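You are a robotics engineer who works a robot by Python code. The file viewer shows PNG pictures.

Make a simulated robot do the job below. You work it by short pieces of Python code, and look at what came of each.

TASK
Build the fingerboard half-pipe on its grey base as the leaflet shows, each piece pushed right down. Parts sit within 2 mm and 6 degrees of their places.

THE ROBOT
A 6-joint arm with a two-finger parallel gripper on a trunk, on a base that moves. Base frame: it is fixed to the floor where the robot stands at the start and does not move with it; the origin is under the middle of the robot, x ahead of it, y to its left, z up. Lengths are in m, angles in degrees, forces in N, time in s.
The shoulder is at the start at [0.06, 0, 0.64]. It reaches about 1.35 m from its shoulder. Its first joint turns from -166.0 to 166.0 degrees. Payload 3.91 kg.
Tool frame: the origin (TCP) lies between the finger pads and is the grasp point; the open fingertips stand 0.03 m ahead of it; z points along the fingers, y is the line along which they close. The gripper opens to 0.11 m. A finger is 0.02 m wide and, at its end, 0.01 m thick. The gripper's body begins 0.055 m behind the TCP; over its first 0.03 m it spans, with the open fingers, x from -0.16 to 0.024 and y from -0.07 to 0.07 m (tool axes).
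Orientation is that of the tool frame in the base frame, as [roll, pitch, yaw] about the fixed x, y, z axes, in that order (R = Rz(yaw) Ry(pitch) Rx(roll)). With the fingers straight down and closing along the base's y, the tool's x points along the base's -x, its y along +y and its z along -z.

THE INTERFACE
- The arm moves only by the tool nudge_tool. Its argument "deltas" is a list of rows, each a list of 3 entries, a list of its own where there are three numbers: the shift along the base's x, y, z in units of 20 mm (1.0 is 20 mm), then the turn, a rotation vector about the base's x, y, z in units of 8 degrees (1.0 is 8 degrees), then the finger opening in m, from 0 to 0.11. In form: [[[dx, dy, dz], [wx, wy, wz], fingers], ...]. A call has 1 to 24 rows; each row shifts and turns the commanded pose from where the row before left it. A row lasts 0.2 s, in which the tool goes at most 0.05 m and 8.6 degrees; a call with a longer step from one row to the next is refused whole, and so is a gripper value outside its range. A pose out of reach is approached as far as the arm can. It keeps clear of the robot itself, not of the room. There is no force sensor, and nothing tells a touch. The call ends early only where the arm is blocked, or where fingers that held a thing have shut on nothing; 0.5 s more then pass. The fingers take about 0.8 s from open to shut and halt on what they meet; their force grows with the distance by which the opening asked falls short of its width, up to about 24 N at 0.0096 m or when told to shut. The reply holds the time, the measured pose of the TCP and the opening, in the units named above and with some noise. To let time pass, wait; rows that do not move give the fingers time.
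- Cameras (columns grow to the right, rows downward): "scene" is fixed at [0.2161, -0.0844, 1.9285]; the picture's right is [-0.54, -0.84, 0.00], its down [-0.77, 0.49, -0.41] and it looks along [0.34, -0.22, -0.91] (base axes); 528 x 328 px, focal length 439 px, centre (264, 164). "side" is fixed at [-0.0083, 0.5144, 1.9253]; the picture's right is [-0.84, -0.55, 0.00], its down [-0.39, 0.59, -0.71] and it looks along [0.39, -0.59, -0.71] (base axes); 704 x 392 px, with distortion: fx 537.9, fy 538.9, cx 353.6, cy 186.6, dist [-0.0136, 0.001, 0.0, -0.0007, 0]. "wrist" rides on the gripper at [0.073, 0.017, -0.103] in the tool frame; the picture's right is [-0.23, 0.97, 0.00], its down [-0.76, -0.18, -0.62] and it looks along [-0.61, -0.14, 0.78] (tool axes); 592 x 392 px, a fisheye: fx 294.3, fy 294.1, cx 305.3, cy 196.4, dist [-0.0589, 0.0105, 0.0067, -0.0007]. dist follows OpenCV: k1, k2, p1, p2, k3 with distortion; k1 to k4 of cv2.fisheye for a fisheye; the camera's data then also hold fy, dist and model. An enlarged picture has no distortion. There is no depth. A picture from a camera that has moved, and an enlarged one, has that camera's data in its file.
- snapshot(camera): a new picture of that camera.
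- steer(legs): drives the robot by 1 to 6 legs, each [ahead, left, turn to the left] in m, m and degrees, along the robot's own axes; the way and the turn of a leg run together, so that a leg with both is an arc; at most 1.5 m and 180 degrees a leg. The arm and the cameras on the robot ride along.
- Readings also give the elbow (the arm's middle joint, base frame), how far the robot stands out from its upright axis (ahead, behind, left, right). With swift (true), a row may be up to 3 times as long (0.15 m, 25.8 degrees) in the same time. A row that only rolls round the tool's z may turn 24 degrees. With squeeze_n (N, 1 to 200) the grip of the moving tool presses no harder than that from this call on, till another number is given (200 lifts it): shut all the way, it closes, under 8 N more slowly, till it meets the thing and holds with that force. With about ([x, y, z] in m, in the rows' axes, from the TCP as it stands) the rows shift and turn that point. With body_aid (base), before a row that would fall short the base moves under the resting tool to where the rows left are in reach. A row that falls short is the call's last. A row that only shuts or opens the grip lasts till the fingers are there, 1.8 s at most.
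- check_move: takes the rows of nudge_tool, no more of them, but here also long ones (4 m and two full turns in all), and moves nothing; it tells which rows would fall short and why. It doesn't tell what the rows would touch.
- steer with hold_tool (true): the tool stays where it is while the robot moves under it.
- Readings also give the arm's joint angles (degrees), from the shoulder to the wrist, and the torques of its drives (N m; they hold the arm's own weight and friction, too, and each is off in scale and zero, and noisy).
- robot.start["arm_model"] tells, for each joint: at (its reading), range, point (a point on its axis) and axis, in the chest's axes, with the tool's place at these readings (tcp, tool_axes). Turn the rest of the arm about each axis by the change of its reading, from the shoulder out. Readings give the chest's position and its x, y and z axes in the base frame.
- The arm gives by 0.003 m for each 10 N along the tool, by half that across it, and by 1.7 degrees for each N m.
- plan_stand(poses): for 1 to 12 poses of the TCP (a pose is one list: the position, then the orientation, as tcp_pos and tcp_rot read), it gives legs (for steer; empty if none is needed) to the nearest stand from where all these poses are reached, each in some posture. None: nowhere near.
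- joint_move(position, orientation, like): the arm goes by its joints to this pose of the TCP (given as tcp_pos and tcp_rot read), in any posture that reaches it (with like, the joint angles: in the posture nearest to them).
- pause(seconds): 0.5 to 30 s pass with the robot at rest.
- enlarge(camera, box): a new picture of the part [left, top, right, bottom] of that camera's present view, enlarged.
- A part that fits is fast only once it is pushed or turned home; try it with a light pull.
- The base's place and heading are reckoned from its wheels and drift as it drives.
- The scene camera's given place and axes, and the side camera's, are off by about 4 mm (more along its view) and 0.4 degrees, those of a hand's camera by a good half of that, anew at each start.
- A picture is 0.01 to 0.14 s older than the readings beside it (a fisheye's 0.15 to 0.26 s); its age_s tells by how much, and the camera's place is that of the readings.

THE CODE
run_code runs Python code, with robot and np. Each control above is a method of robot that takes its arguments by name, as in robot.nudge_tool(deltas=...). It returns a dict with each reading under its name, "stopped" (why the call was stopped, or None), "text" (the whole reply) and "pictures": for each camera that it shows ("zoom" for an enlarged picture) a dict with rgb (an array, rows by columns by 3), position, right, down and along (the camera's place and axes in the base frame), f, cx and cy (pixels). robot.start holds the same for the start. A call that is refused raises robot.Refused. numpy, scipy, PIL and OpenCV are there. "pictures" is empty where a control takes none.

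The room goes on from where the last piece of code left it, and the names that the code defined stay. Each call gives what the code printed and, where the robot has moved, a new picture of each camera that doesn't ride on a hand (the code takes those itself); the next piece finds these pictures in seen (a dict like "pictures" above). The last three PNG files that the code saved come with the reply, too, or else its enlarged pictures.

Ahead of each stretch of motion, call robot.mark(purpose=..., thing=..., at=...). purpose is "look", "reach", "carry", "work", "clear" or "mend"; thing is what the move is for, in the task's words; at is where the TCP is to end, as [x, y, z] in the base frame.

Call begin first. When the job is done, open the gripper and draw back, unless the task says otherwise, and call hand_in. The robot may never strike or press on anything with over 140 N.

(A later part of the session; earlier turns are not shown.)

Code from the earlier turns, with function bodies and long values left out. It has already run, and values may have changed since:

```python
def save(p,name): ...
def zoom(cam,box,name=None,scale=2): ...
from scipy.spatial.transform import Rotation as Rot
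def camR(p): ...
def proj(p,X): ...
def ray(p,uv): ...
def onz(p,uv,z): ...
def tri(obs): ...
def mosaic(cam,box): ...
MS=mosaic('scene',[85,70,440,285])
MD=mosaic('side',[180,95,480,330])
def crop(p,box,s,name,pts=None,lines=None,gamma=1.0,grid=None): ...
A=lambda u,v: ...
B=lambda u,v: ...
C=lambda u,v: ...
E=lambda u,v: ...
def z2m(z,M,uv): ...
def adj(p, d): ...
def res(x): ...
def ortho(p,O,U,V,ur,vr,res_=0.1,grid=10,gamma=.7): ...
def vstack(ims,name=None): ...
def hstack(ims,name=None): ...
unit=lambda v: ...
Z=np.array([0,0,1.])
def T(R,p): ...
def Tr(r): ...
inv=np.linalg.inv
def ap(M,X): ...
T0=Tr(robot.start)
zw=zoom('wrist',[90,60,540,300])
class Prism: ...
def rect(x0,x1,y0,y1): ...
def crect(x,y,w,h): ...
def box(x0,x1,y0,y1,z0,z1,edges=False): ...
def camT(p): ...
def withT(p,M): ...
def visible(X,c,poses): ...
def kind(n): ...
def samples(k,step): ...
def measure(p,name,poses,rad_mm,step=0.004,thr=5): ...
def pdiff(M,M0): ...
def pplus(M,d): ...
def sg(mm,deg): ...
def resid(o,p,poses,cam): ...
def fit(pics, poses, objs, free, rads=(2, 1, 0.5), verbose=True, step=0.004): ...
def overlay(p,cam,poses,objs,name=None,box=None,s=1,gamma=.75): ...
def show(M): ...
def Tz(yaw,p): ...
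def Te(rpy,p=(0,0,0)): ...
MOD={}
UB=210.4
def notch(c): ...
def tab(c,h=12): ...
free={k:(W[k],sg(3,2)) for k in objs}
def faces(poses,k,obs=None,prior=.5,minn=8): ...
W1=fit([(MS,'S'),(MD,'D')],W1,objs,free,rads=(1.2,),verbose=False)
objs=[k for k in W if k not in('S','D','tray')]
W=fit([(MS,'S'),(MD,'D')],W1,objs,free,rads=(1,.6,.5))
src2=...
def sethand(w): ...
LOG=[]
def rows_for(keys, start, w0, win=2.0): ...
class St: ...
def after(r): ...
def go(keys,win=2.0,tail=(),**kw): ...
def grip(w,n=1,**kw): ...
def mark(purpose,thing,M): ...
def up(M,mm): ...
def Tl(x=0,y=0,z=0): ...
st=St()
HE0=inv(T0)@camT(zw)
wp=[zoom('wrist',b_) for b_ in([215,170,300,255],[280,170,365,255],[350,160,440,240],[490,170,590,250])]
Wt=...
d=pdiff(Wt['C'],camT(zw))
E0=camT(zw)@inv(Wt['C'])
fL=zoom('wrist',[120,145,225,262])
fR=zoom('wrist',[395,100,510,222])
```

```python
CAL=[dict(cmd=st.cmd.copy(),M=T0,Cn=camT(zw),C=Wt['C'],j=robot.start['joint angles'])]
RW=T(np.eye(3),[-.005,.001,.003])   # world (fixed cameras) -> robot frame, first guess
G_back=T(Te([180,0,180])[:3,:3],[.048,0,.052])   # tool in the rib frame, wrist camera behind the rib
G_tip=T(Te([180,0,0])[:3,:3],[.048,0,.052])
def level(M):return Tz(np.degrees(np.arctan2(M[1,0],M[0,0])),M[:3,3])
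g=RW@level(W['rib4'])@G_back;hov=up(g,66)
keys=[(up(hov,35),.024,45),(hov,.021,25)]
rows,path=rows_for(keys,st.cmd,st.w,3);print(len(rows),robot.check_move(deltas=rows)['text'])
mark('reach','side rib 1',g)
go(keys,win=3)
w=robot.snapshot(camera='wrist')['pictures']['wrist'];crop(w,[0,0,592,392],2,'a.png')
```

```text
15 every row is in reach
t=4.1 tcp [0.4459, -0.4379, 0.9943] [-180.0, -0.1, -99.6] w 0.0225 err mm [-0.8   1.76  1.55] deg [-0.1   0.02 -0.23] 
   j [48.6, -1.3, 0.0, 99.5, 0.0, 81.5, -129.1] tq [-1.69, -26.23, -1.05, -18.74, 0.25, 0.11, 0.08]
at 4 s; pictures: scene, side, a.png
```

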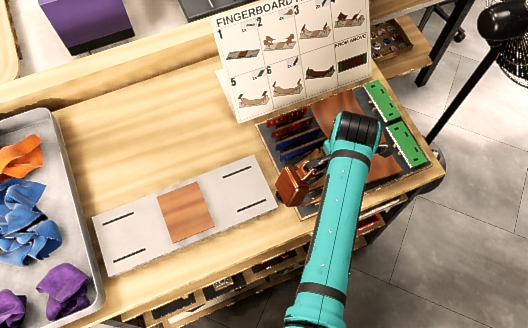

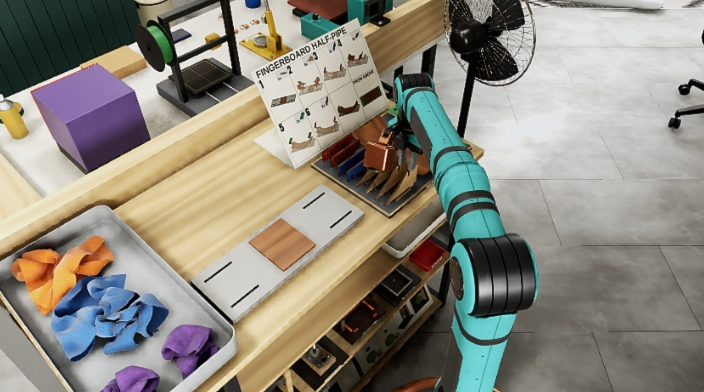

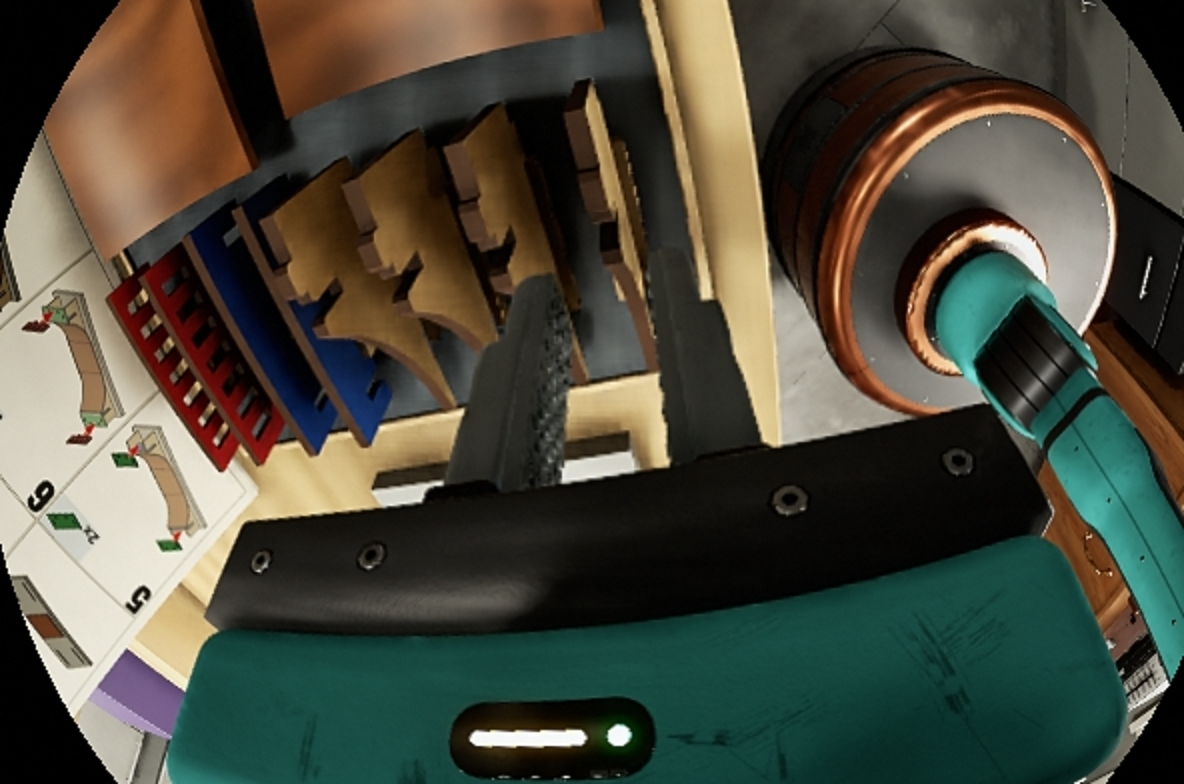

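```python
WB=[[230,20,400,190],[100,40,260,230],[130,0,300,100]]
def wrist(boxes=WB):return [zoom('wrist',b_) for b_ in boxes]
wp=wrist();Cn=camT(wp[0]);print(show(inv(st.M)@Cn),[p['f'] for p in wp])
sethand(st.width);Wt=dict(W,hand=inv(RW)@st.M,C=inv(RW)@Cn)
Wt=fit([(p,'C') for p in wp],Wt,objs,{'C':(Wt['C'],sg(5,.6))},rads=(5,4,3,2,1,.6,.4))
d=pdiff(Wt['C'],Cn);print(d[:3]*1000,np.degrees(d[3:]),fit.sd)
E0=Cn@inv(Wt['C']);print('rib4 by wrist minus fixed',(ap(E0,W['rib4'][:3,3])-W['rib4'][:3,3])*1000)
for k in('rib','brace','sheet'):faces(Wt,k)
hstack([overlay(p,'C',Wt,objs) for p in wp],'a.png')
CAL.append(dict(cmd=st.cmd.copy(),M=st.M,Cn=Cn,C=Wt['C'],j=st.r['joint angles']))
# hand-eye from the pads at full opening
MOD['pads']=[Prism([rect(-10,10,-40,30)],(0,2,1),55.2,58.2,skip=lambda a,b:(a[2]<-39 and b[2]<-39) or abs(a[1])>56 or abs(b[1])>56),Prism([rect(-10,10,-40,30)],(0,2,1),-58.2,-55.2,skip=lambda a,b:(a[2]<-39 and b[2]<-39) or abs(a[1])>56 or abs(b[1])>56),box(-26,25.5,-57,57,-150,-53.5)]
Wp=fit([(fL,'C'),(fR,'C')],{'pads':np.eye(4),'C':HE0},['pads'],{'C':(HE0,sg(2.5,.2))},rads=(2,1.5,1,.6));print(show(Wp['C']),show(HE0),fit.sd)
hstack([overlay(p,'C',Wp,['pads']) for p in (fL,fR)],'b.png')
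print('tool in rib4 frame, nominal HE',show(inv(W['rib4'])@Wt['C']@inv(HE0)));print('pad HE',show(inv(W['rib4'])@Wt['C']@inv(Wp['C'])))
print(st.r['text'])
```

```text
p=[  72.4    15.67 -101.07] rpy=[-38.49  -0.02 102.98] [824.3, 638.5, 675.6]
  rib1 C n=1 in=1 med=0.02mm | C n=123 in=121 med=0.05mm | C n=44 in=43 med=0.02mm
  rib2 C n=20 in=20 med=0.05mm | C n=106 in=101 med=0.04mm | C n=55 in=52 med=0.04mm
  rib3 C n=79 in=77 med=0.08mm | C n=82 in=79 med=0.09mm | C n=66 in=65 med=0.09mm
  rib4 C n=125 in=120 med=0.05mm | C n=40 in=39 med=0.06mm
  sheet2 C n=10 in=10 med=0.06mm | C n=25 in=25 med=0.03mm | C n=46 in=38 med=0.05mm
  brace1 C n=98 in=96 med=0.07mm | C n=11 in=9 med=0.09mm
  rail1 C n=90 in=90 med=0.04mm
  sheet1 C n=38 in=38 med=0.04mm | C n=22 in=22 med=0.03mm
  brace2 C n=100 in=99 med=0.07mm | C n=29 in=27 med=0.12mm
  rail2 C n=154 in=153 med=0.08mm
[ 6.2942 -5.5284 -5.7719] [0.513  0.1382 0.224 ] {'C': array([0.0235, 0.0357, 0.0337, 0.01  , 0.0082, 0.0036])}
rib4 by wrist minus fixed [-5.6781  3.4999  5.6131]
rib x=0.00:+0.12(289); x=10.00:+0.14(11); x=17.00:+0.06(33); x=29.00:+0.13(12); x=34.65:+0.09(31); x=41.35:+0.05(42); y=-3.00:-0.02(280); y=3.00:+0.02(396); z=-10.00:-0.16(18); z=0.00:-0.21(54); z=44.00:+0.16(8); z=62.50:-0.26(10); z=64.00:+0.28(110); z=68.50:-0.23(14); z=70.00:+0.31(29)
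brace x=-65.00:-0.03(48); x=53.35:+0.16(11); x=65.00:-0.01(20); y=-3.00:-0.08(110); y=3.00:+0.08(118); z=-40.00:-0.09(8); z=0.00:-0.20(143)
sheet x=-60.00:+0.02(17); x=60.00:-0.01(24); x=62.00:+0.01(23); y=-65.00:+0.00(77); z=12.61:-0.01(23); z=16.08:-0.01(41)
  pads C n=32 in=21 med=0.02mm | C n=32 in=32 med=0.01mm
p=[  71.84   16.84 -102.02] rpy=[-38.83   0.23 103.14] p=[  72.71   16.9  -101.8 ] rpy=[-38.58   0.02 103.09] {'C': array([0.1193, 0.1885, 0.1077, 0.0414, 0.0609, 0.07  ])}
tool in rib4 frame, nominal HE p=[ 46.1   -1.21 116.61] rpy=[ 179.88    0.45 -179.9 ]
pad HE p=[ 44.74  -1.36 116.07] rpy=[-179.97    0.16 -179.85]
time_s: 4.1
tcp_pos: [0.4459, -0.4379, 0.9943]
tcp_rot: [-180.0, -0.1, -99.6]
width: 0.0225
joint angles: [48.6, -1.3, 0.0, 99.5, 0.0, 81.5, -129.1]
joint torques: [-1.69, -26.23, -1.05, -18.74, 0.25, 0.11, 0.08]
elbow: [0.084, -0.0266, 1.2342]
joints allow a turn about the tool's z of: [300.0, -40.0]
robot x, y, heading: [-0.0006, 0.0001, -0.1]
stands out: [0.51, 0.305, 0.305, 0.535]
chest position: [0.0622, -0.0019, 0.6386]
chest axes: [[1.0, 0.0, -0.0022], [0.0, 1.0, 0.0014], [0.0022, -0.0014, 1.0]]
at 4 s; pictures: a.png, b.png
```

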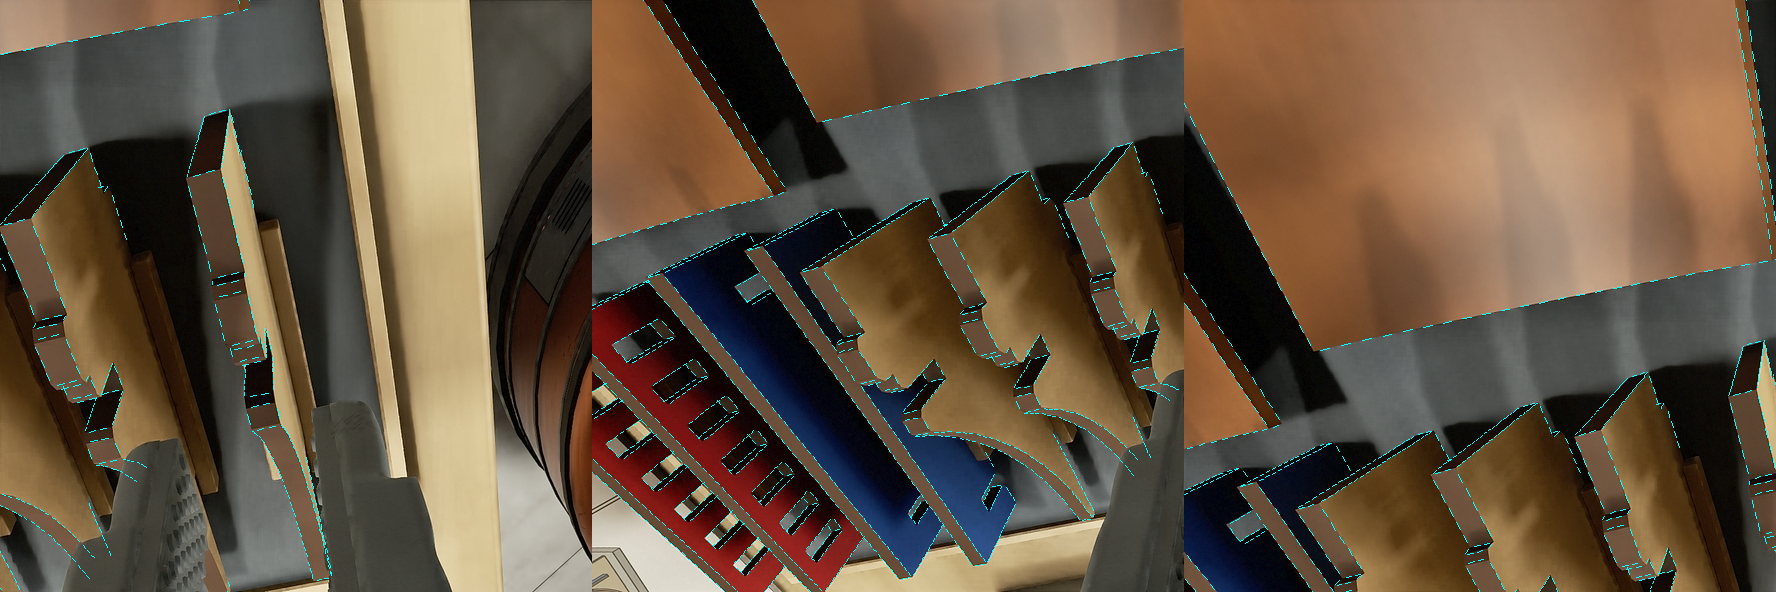

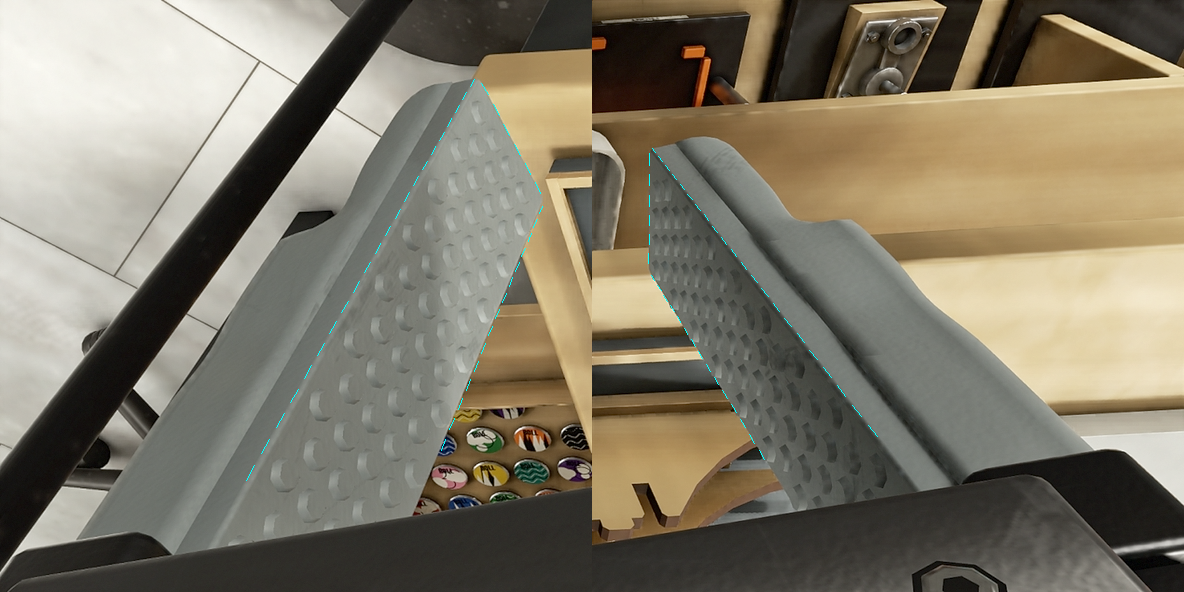

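```python
HE=Wp['C'].copy()
def setV(C):
    st.V=C@inv(HE);st.off=pdiff(st.cmd,st.V);st.Vcmd=st.cmd.copy()
def toR(Wd):return pplus(Wd,st.off)
def toW(c):return pplus(c,-st.off)
setV(Wt['C'])
def locate(boxes=WB,use=None,rads=(3,2,1,.6,.4),verbose=False,name=None):
    wp=wrist(boxes);sethand(st.width);h=toW(st.cmd);Wt=dict(W,hand=h,C=h@HE);use=use or objs
    Wt=fit([(p,'C') for p in wp],Wt,use,{'C':(Wt['C'],sg(3,.5))},rads=rads,verbose=verbose)
    d=pdiff(Wt['C']@inv(HE),h);setV(Wt['C'])
    CAL.append(dict(cmd=st.cmd.copy(),M=st.M,Cn=camT(wp[0]),C=Wt['C'],j=st.r['joint angles']))
    rr=np.concatenate([abs(resid(o,p,Wt,c)[0])/o['sig'] for o,p,c in fit.obs])
    print('hand',show(st.V),'vs expected',np.round(d[:3]*1000,2),np.round(np.degrees(d[3:]),2),'n',len(rr),'in',(rr<2).sum(),'off',np.round(st.off[:3]*1000,2),np.round(np.degrees(st.off[3:]),2))
    if name:hstack([overlay(p,'C',Wt,use) for p in wp],name)
    st.wp=wp;st.Wt=Wt
gW=level(W['rib4'])@G_back
go([(toR(up(gW,45)),.021,14),(toR(gW),.021,14)])
locate([[230,20,400,190],[60,40,260,230]],name='a.png');print(show(inv(W['rib4'])@st.V))
```

```text
t=6.0 tcp [0.4458, -0.4342, 0.9294] [-180.0, -0.1, -99.6] w 0.0225 err mm [0.13 2.32 0.59] deg [-0.09  0.07 -0.09] 
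   j [48.5, -0.9, 0.0, 105.9, -0.1, 74.8, -129.0] tq [-1.95, -26.77, -1.49, -18.08, 0.22, -0.07, 0.05]
hand p=[ 450.65 -439.52  924.94] rpy=[179.94  -0.03 -99.22] vs expected [-1.05  1.14  1.19] [-0.02  0.07  0.14] n 638 in 620 off [-4.98  3.    3.87] [ 0.01 -0.12 -0.29]
p=[48.81  1.3  53.33] rpy=[-179.98    0.13 -179.86]
at 6 s; pictures: scene, side, a.png
```

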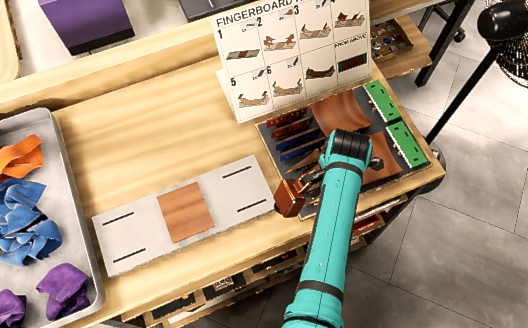

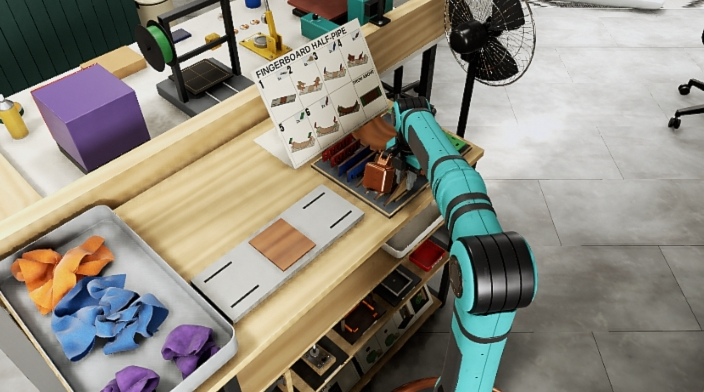

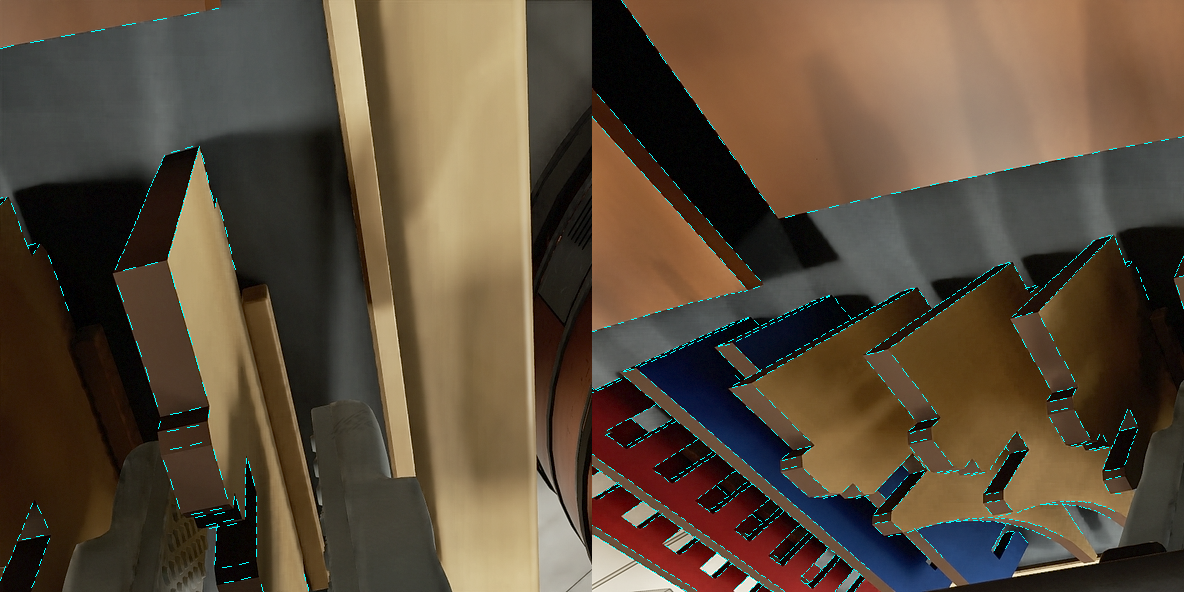

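```python
gW=level(W['rib4'])@Tl(.8,0,1.3)@G_back
go([(toR(gW),.014,14)],win=0)
locate([[230,20,400,190],[60,40,260,230]]);print(show(inv(W['rib4'])@st.V))
for c in CAL:
    V=c['C']@inv(HE);Mn=c['Cn']@inv(HE)
    f=lambda d:np.round(np.r_[d[:3]*1000,np.degrees(d[3:])],2)
    print('cmd-V',f(pdiff(c['cmd'],V)),'read-V',f(pdiff(c['M'],V)),'camread-V',f(pdiff(Mn,V)))
```

```text
t=6.6 tcp [0.4467, -0.4343, 0.9297] [179.9, -0.1, -99.6] w 0.0143 err mm [-0.15  2.57  0.78] deg [-0.09  0.23  0.06] 
   j [48.3, -0.7, 0.0, 105.6, -0.1, 74.9, -128.9] tq [-1.2, -27.61, -0.79, -18.95, 0.38, -0.02, 0.0]
hand p=[ 452.38 -439.28  924.23] rpy=[179.87   0.02 -99.21] vs expected [ 0.54  0.59 -0.82] [0.04 0.12 0.16] n 664 in 642 off [-5.52  2.41  4.69] [-0.03 -0.24 -0.45]
p=[49.33 -0.36 52.62] rpy=[ 179.95    0.18 -179.84]
cmd-V [-5.12  3.7   6.59  0.06 -0.01 -0.24] read-V [-5.22  3.5   6.59 -0.04  0.09 -0.34] camread-V [-6.59  3.36  6.05 -0.19  0.37 -0.29]
cmd-V [-6.03  4.14  5.06 -0.01 -0.05 -0.15] read-V [-6.83  5.9   6.61 -0.1  -0.03 -0.38] camread-V [-5.78  4.5   5.23 -0.51 -0.14 -0.22]
cmd-V [-4.98  3.    3.87  0.01 -0.12 -0.29] read-V [-4.85  5.32  4.46 -0.08 -0.05 -0.38] camread-V [-5.21  3.65  4.73 -0.36 -0.14 -0.23]
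cmd-V [-5.52  2.41  4.69 -0.03 -0.24 -0.45] read-V [-5.68  4.98  5.47 -0.12 -0.01 -0.39] camread-V [-5.32  2.22  4.86 -0.46 -0.14 -0.26]
at 7 s; pictures: scene, side, 098_zoom.png, 099_zoom.png
```

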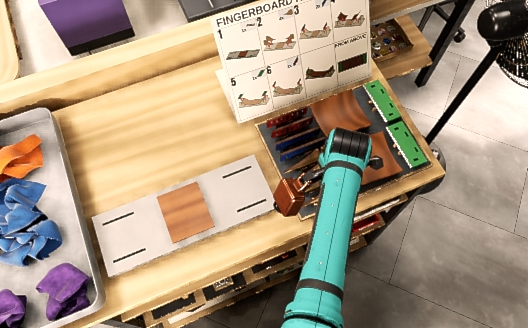

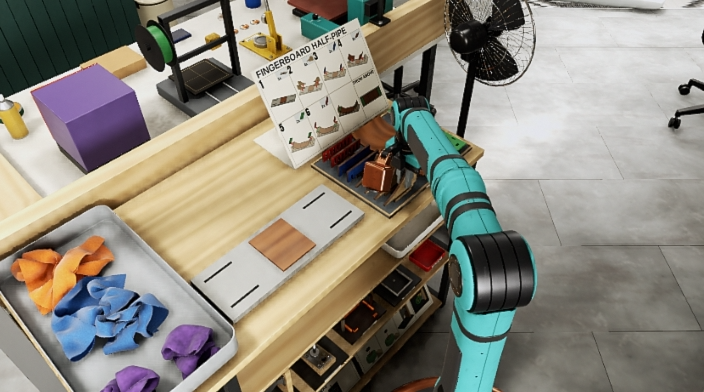

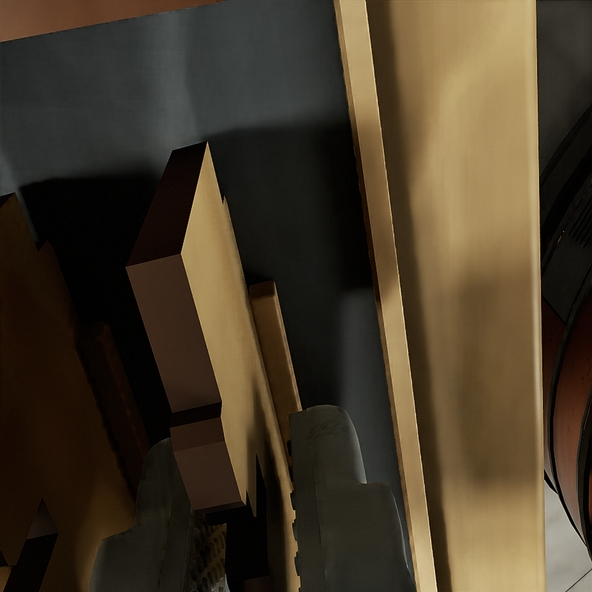

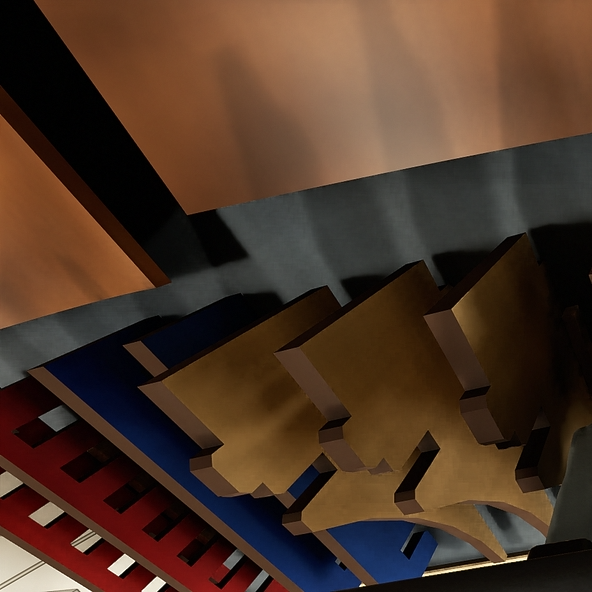

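```python
grip(0.0)
objs.remove('rib4')
locate([[230,20,400,190],[60,40,260,230]]);print(show(inv(W['rib4'])@st.V))
Wt=fit([(p,'C') for p in st.wp],st.Wt,['rib4'],{'rib4':(W['rib4'],sg(1,.5))},rads=(1.5,1,.5,.3))
print('rib moved',show(inv(W['rib4'])@Wt['rib4']),'tool in rib',show(inv(Wt['rib4'])@st.V),fit.sd)
st.G=inv(Wt['rib4'])@st.V
overlay(st.wp[0],'C',Wt,['rib4'],'a.png')
```

```text
t=7.2 tcp [0.4467, -0.4345, 0.9298] [179.8, 0.0, -99.4] w 0.0056 err mm [-0.15  2.37  0.88] deg [0.02 0.31 0.26] 
   j [48.4, -0.6, 0.0, 105.6, -0.1, 75.1, -128.9] tq [-1.17, -25.67, -0.65, -18.46, 0.1, -0.13, 0.04]
hand p=[ 452.56 -439.41  924.22] rpy=[179.84   0.08 -99.19] vs expected [ 0.18 -0.14 -0.02] [0.06 0.02 0.02] n 606 in 583 off [-5.71  2.54  4.71] [-0.09 -0.26 -0.47]
p=[49.22 -0.57 52.61] rpy=[ 179.93    0.24 -179.82]
  rib4 C n=64 in=64 med=0.01mm
rib moved p=[-0.   -0.53  0.43] rpy=[ 0.23 -0.23 -0.08] tool in rib p=[49.43  0.24 51.98] rpy=[-179.84    0.01 -179.75] {'rib4': array([0.0514, 0.0605, 0.2018, 0.0691, 0.0463, 0.0795])}
at 7 s; pictures: scene, side, a.png
```

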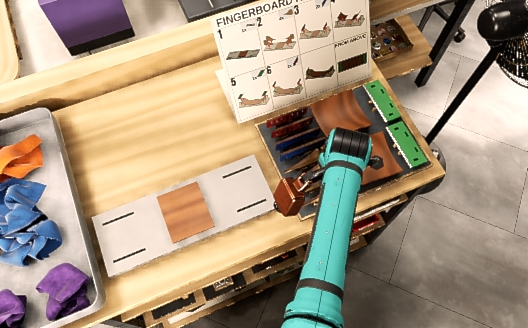

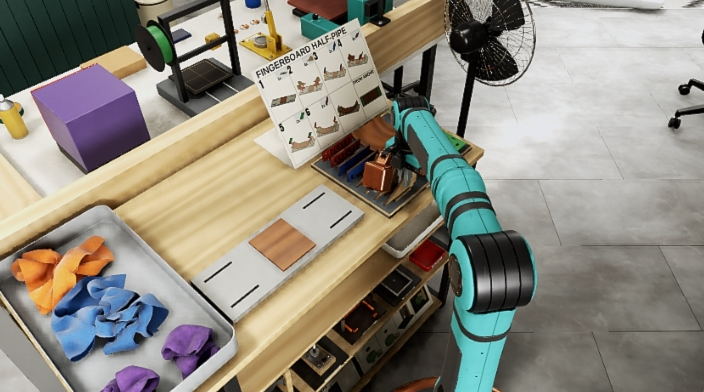

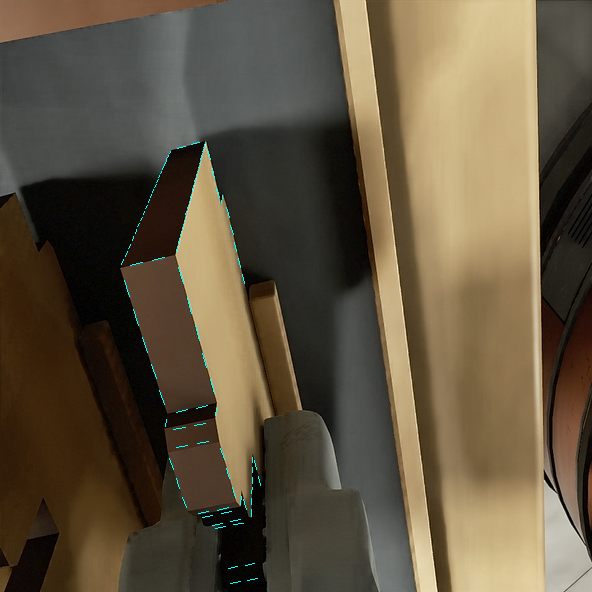

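```python
def ribT(side,v):   # side -1: right end, +1: left end
    return W['base']@Tz(0 if side<0 else 180,[side*UB/1000,v/1000,0])
st.G=T(st.G[:3,:3],[.0493,.00024,.0524])
tg=ribT(-1,50);gp=tg@st.G
mark('carry','side rib 1',toR(gp))
go([(up(st.cmd,55),0,16),(toR(up(gp,50)),0,35),(toR(up(gp,16)),0,14)],tail=[0,0])
w=robot.snapshot(camera='wrist')['pictures']['wrist'];crop(w,[0,0,592,392],2,'a.png')
def fz(cam,X,zm=6):
    p0=robot.start['pictures'][cam];H,Wd=p0['rgb'].shape[:2];u,v=proj(withT(p0,W['S' if cam=='scene' else 'D']),X)[0]
    return zoom(cam,[float(u-Wd/zm/2),float(v-H/zm/2),float(u+Wd/zm/2),float(v+H/zm/2)])
c=ap(tg,[.06,0,.03]);pd=fz('side',c);ps=fz('scene',c);hstack([crop(pd,[0,0,704,390],1.3,None),crop(ps,[0,0,528,328],1.3,None)],'b.png')
```

```text
t=10.5 tcp [0.5285, -0.2506, 0.9432] [-179.6, 0.3, -99.5] w 0.0056 err mm [-0.55  1.52 -0.05] deg [ 0.34 -0.03 -0.16] 
   j [28.4, -6.0, 0.0, 109.6, 0.4, 76.0, -109.0] tq [-0.99, -20.8, -1.48, -19.18, 0.26, 0.01, -0.02]
at 11 s; pictures: scene, side, a.png, b.png
```

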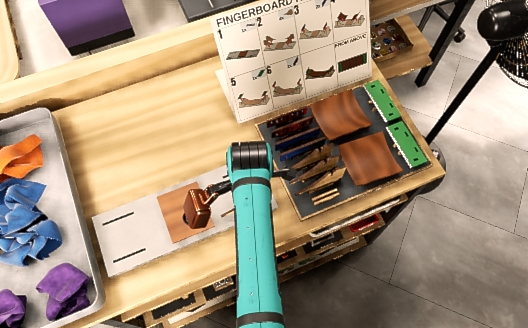

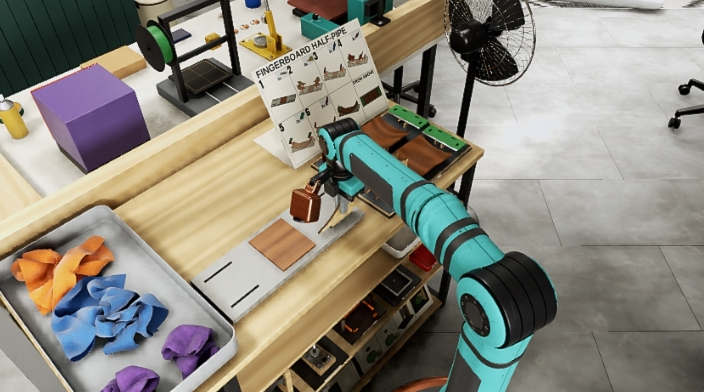

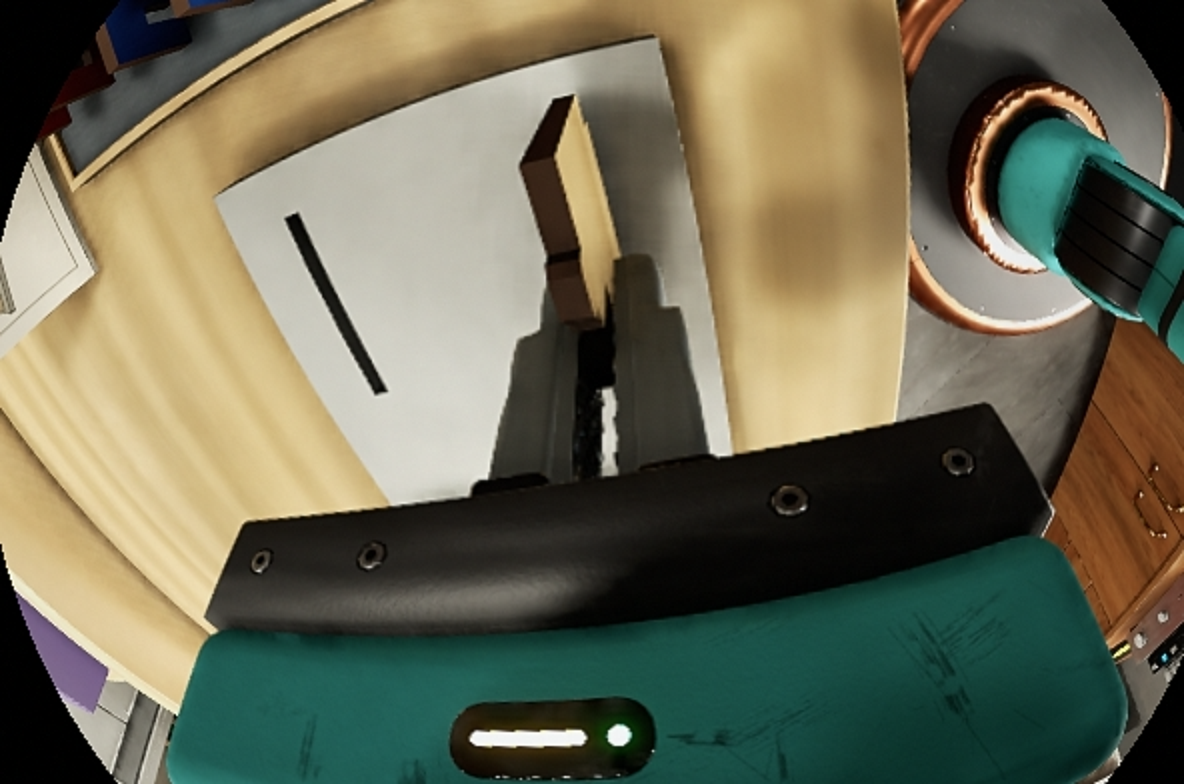

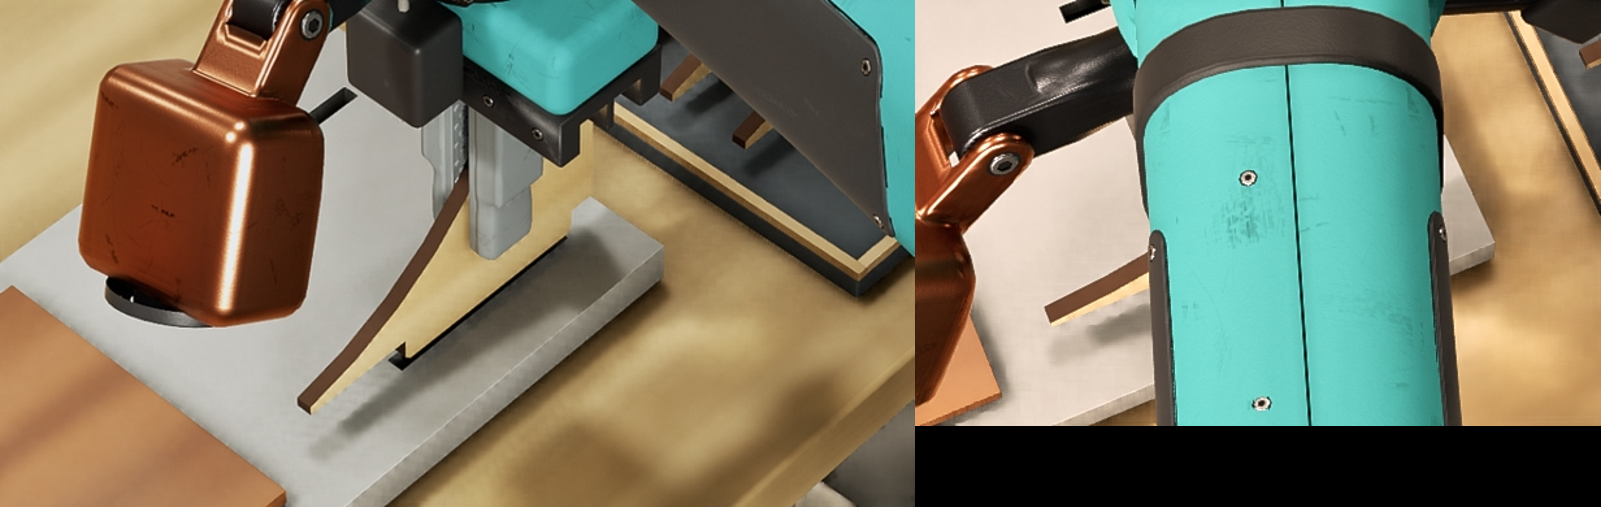

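```python
_sethand=sethand
def sethand(w):
    _sethand(w);MOD['hand'].insert(0,box(-56,-20,-24,24,-110,-56))
def armpose(h):
    e=np.array(st.r['elbow'])-st.off[:3];wc=ap(h,[0,0,-.205]);x=unit(wc-e);y=unit(np.cross(Z,x))
    MOD['arm']=[Prism([[(50*np.cos(t),50*np.sin(t)) for t in np.arange(8)*np.pi/4+np.pi/8]],(1,2,0),-50,np.linalg.norm(wc-e)*1000+45,edges=False)]
    e2=e+np.cross(x,y)*.047;x=unit(wc-e2)
    return T(np.c_[x,y,np.cross(x,y)],e2)
WH=[[245,35,365,175],[95,60,235,240],[190,0,390,120]]
def held(part,tg,ref=('base',),boxes=WH,ctr=(.06,0,.03),cams=('side','scene'),name='a.png',coarse=True,sig=(.5,.4),verbose=False,upd=True):
    wp=wrist(boxes);sethand(st.width);h=toW(st.cmd);Wt=dict(W,hand=h,C=h@HE,arm=armpose(h));Wt[part]=h@inv(st.G)
    pw=[(p,'C') for p in wp];pf=[(fz(c,ap(Wt[part],ctr)),'S' if c=='scene' else 'D') for c in cams]
    Wt=fit(pw,Wt,list(ref),{'C':(Wt['C'],sg(2,.4))},rads=(4,3,2,1,.6) if coarse else (2,1,.6),verbose=False)
    V=Wt['C']@inv(HE);Wt['hand']=V;Wt[part]=V@inv(st.G)
    Wt=fit(pw+pf,Wt,list(ref)+[part],{'C':(Wt['C'],sg(1,.3)),part:(Wt[part],sg(*sig))},rads=(1.2,.8,.5,.35),verbose=verbose)
    d=pdiff(Wt['C']@inv(HE),h);setV(Wt['C']);G=inv(Wt[part])@st.V
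    CAL.append(dict(cmd=st.cmd.copy(),M=st.M,Cn=camT(wp[0]),C=Wt['C'],j=st.r['joint angles']))
    cnt={}
    for o,p,c in fit.obs:
        r=abs(resid(o,p,Wt,c)[0])/o['sig'];k=(c,'part' if o['obj']==part else 'ref');cnt[k]=cnt.get(k,0)+np.array([(r<2).sum(),len(r)])
    print('hand vs expected',np.round(d[:3]*1000,2),np.round(np.degrees(d[3:]),2),'off',np.round(st.off[:3]*1000,2),np.round(np.degrees(st.off[3:]),2),' '.join('%s.%s %d/%d'%(*k,*v) for k,v in cnt.items()))
    print('  tool in part',show(G));print('  PART in target',show(inv(tg)@Wt[part]),'ctr',np.round((ap(inv(tg)@Wt[part],st.key)-st.key)*1000,2).tolist())
    if upd:st.G=G
    W[part]=Wt[part];st.Wt=Wt;st.wp=wp;st.pf=pf
    if name:hstack([overlay(p,c,Wt,list(ref)+[part]) for p,c in pw[:2]+pf[:1]],name)
st.key=np.array([[.0115,0,-.01],[.0885,0,-.01]])
held('rib4',tg,verbose=True);print(fit.sd)
```

```text
base C n=28 in=28 med=0.02mm | C n=107 in=105 med=0.03mm | C n=46 in=46 med=0.02mm | D n=78 in=72 med=0.11mm
  rib4 C n=71 in=70 med=0.03mm | C n=64 in=63 med=0.01mm | D n=73 in=70 med=0.09mm | S n=7 in=7 med=0.08mm
hand vs expected [-2.3  -0.46 -0.52] [ 0.27 -0.28 -0.37] off [-3.41  3.    5.23] [-0.36  0.02 -0.1 ] C.ref 179/181 C.part 133/135 D.ref 72/78 D.part 70/73 S.part 7/7
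  tool in part p=[49.29  0.22 52.69] rpy=[-179.96    0.07 -179.77]
  PART in target p=[-0.59  2.19 14.98] rpy=[-0.35 -0.25 -0.35] ctr [[-0.54, 2.06, 15.03], [-0.55, 1.59, 15.37]]
{'C': array([0.1251, 0.1262, 0.0938, 0.0401, 0.0397, 0.0138]), 'rib4': array([0.0417, 0.0394, 0.0802, 0.0505, 0.0517, 0.0357])}
at 11 s; pictures: a.png
```

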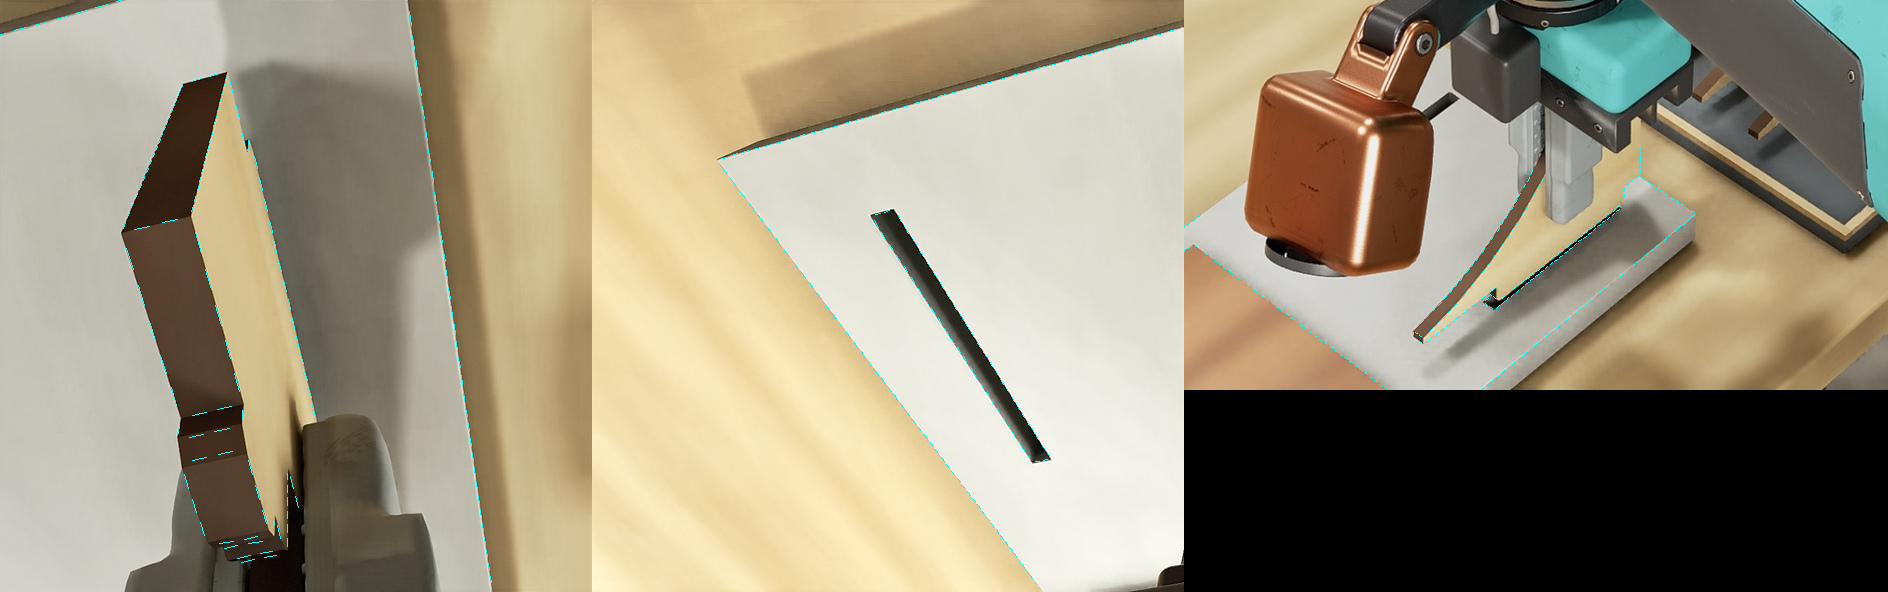

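```python
def to(tg,dz,dx=0,dy=0,v=4,tail=1,win=0):
    go([(toR(tg@Tl(dx,dy,dz)@st.G),st.w,v)],win=win,tail=[st.w]*tail)
to(tg,11.8)
held('rib4',tg,coarse=False)
```

```text
t=11.3 tcp [0.5299, -0.2505, 0.9408] [-179.8, -0.2, -99.1] w 0.0056 err mm [-1.47  1.16  0.94] deg [ 0.07 -0.14 -0.11] 
   j [28.0, -5.6, 0.0, 109.6, -0.1, 75.7, -109.0] tq [-1.57, -21.14, -1.5, -18.74, 0.34, -0.08, 0.11]
hand vs expected [ 0.73 -0.77  0.97] [-0.14  0.11  0.15] off [-4.14  3.78  4.26] [-0.22 -0.09 -0.25] C.ref 197/199 C.part 135/137 D.ref 86/92 D.part 67/73 S.ref 2/2 S.part 9/10
  tool in part p=[49.11  0.32 53.67] rpy=[-179.91    0.14 -179.81]
  PART in target p=[-0.68 -0.98 11.98] rpy=[0.14 0.23 0.19] ctr [[-0.72, -0.91, 11.93], [-0.72, -0.66, 11.62]]
at 11 s; pictures: scene, side, a.png
```

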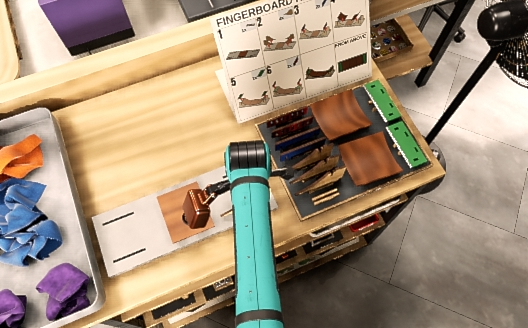

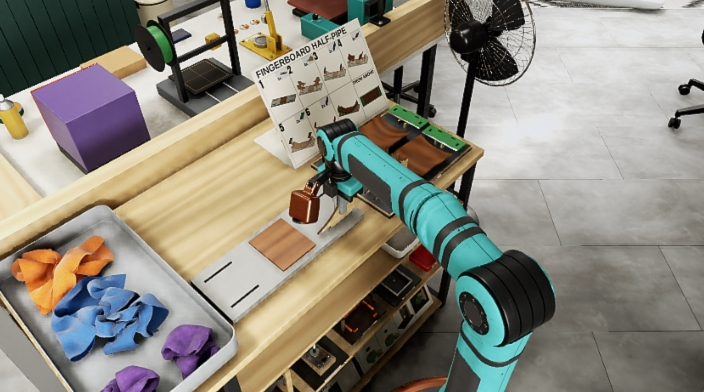

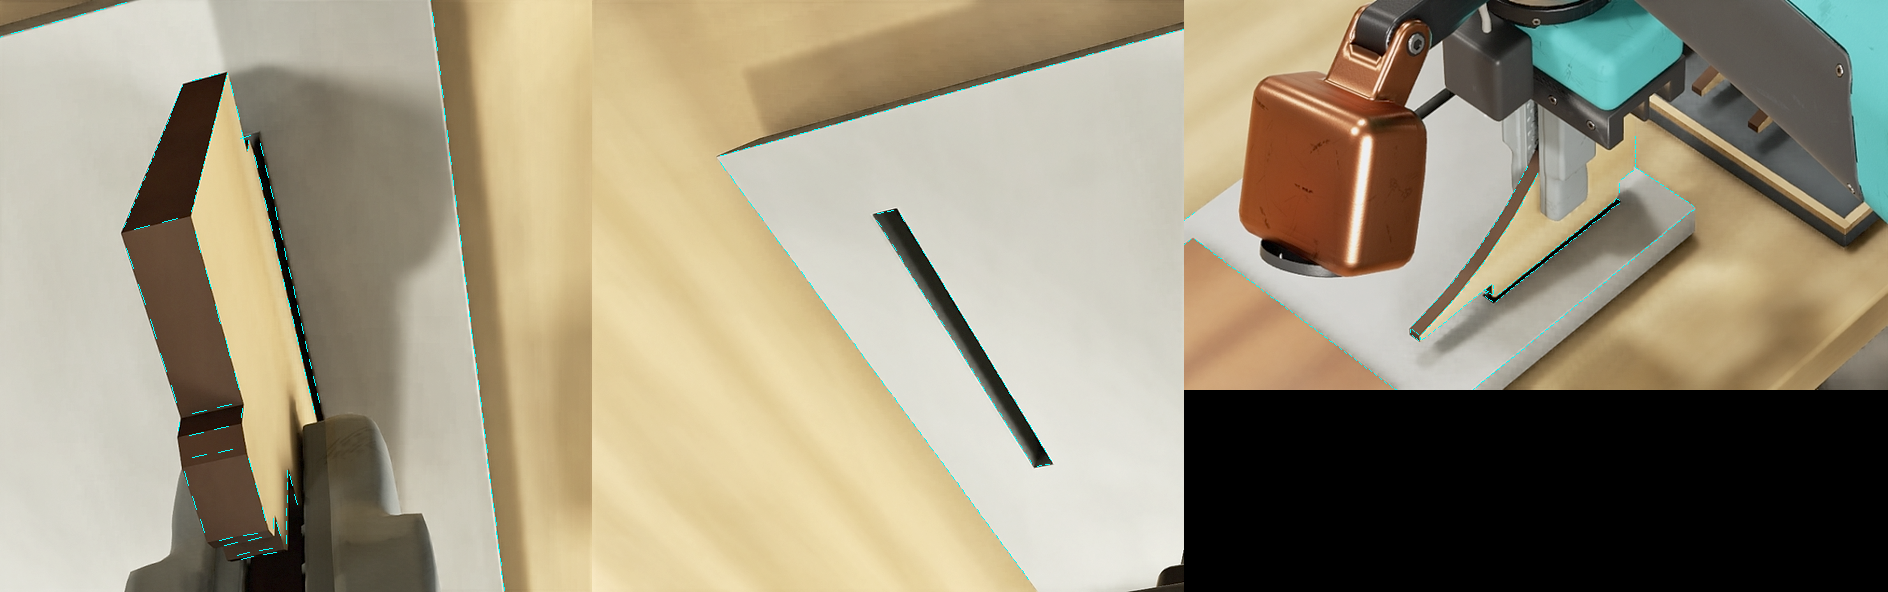

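```python
r=robot.pause(seconds=0.5);after(r)
held('rib4',tg,coarse=False)
```

```text
t=11.8 tcp [0.5298, -0.2504, 0.9408] [-179.8, -0.2, -99.1] w 0.0056 err mm [-1.57  1.26  0.94] deg [ 0.07 -0.14 -0.11] 
   j [28.0, -5.6, 0.0, 109.6, -0.1, 75.7, -109.0] tq [-1.37, -22.18, -0.9, -18.64, 0.36, 0.01, 0.1]
hand vs expected [ 0.18  0.58 -1.18] [-0.   -0.09  0.02] off [-4.32  3.19  5.44] [-0.22 -0.   -0.27] C.ref 194/196 C.part 135/137 D.ref 87/91 D.part 74/75 S.ref 2/2 S.part 9/9
  tool in part p=[49.21  0.24 53.06] rpy=[-179.94    0.11 -179.83]
  PART in target p=[-0.13 -1.12 11.37] rpy=[0.02 0.18 0.23] ctr [[-0.17, -1.07, 11.33], [-0.17, -0.77, 11.09]]
at 12 s; pictures: scene, side, a.png
```

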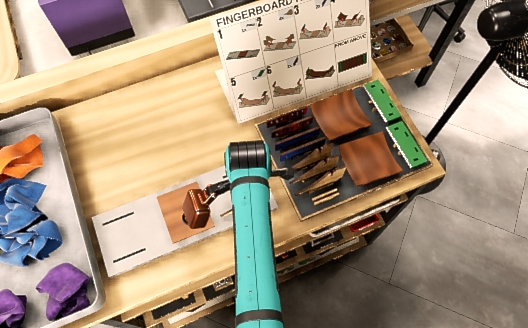

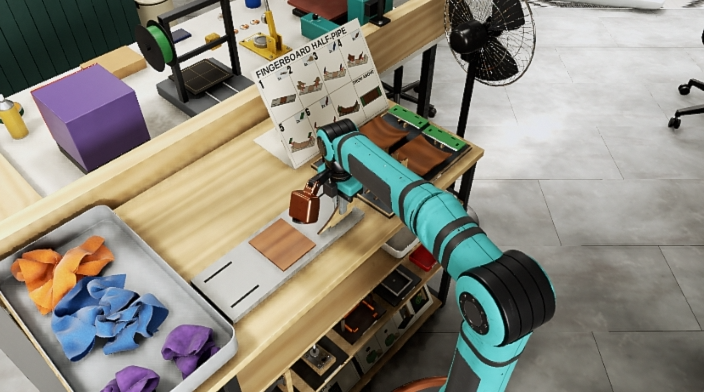

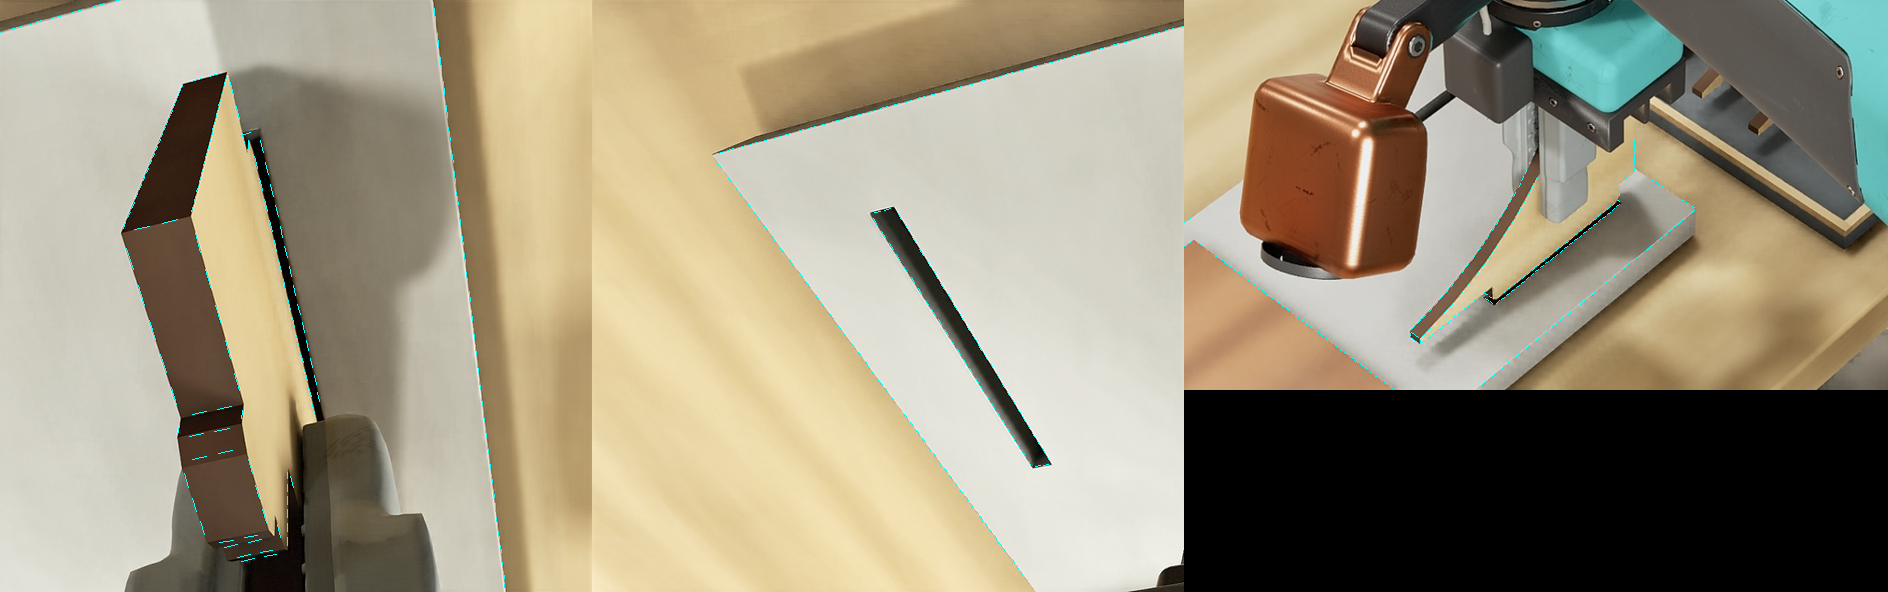

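```python
to(tg,10.8,tail=3)
held('rib4',tg,coarse=False)
```

```text
t=12.6 tcp [0.5298, -0.2504, 0.9408] [-179.8, -0.2, -99.1] w 0.0056 err mm [-0.63  1.15  1.36] deg [-0.11 -0.09  0.12] 
   j [28.0, -5.6, 0.0, 109.6, -0.1, 75.7, -109.0] tq [-1.46, -21.6, -1.27, -18.56, 0.31, -0.14, 0.07]
hand vs expected [ 0.89 -0.1   0.39] [-0.18  0.02  0.23] off [-5.2   3.3   5.05] [-0.03 -0.02 -0.5 ] C.ref 194/196 C.part 133/136 D.ref 87/92 D.part 73/74 S.ref 2/2 S.part 9/9
  tool in part p=[49.26  0.21 52.85] rpy=[-179.95    0.1  -179.83]
  PART in target p=[-0.16 -1.08 11.54] rpy=[-0.02  0.17  0.23] ctr [[-0.19, -1.03, 11.51], [-0.19, -0.72, 11.28]]
at 13 s; pictures: scene, side, a.png
```

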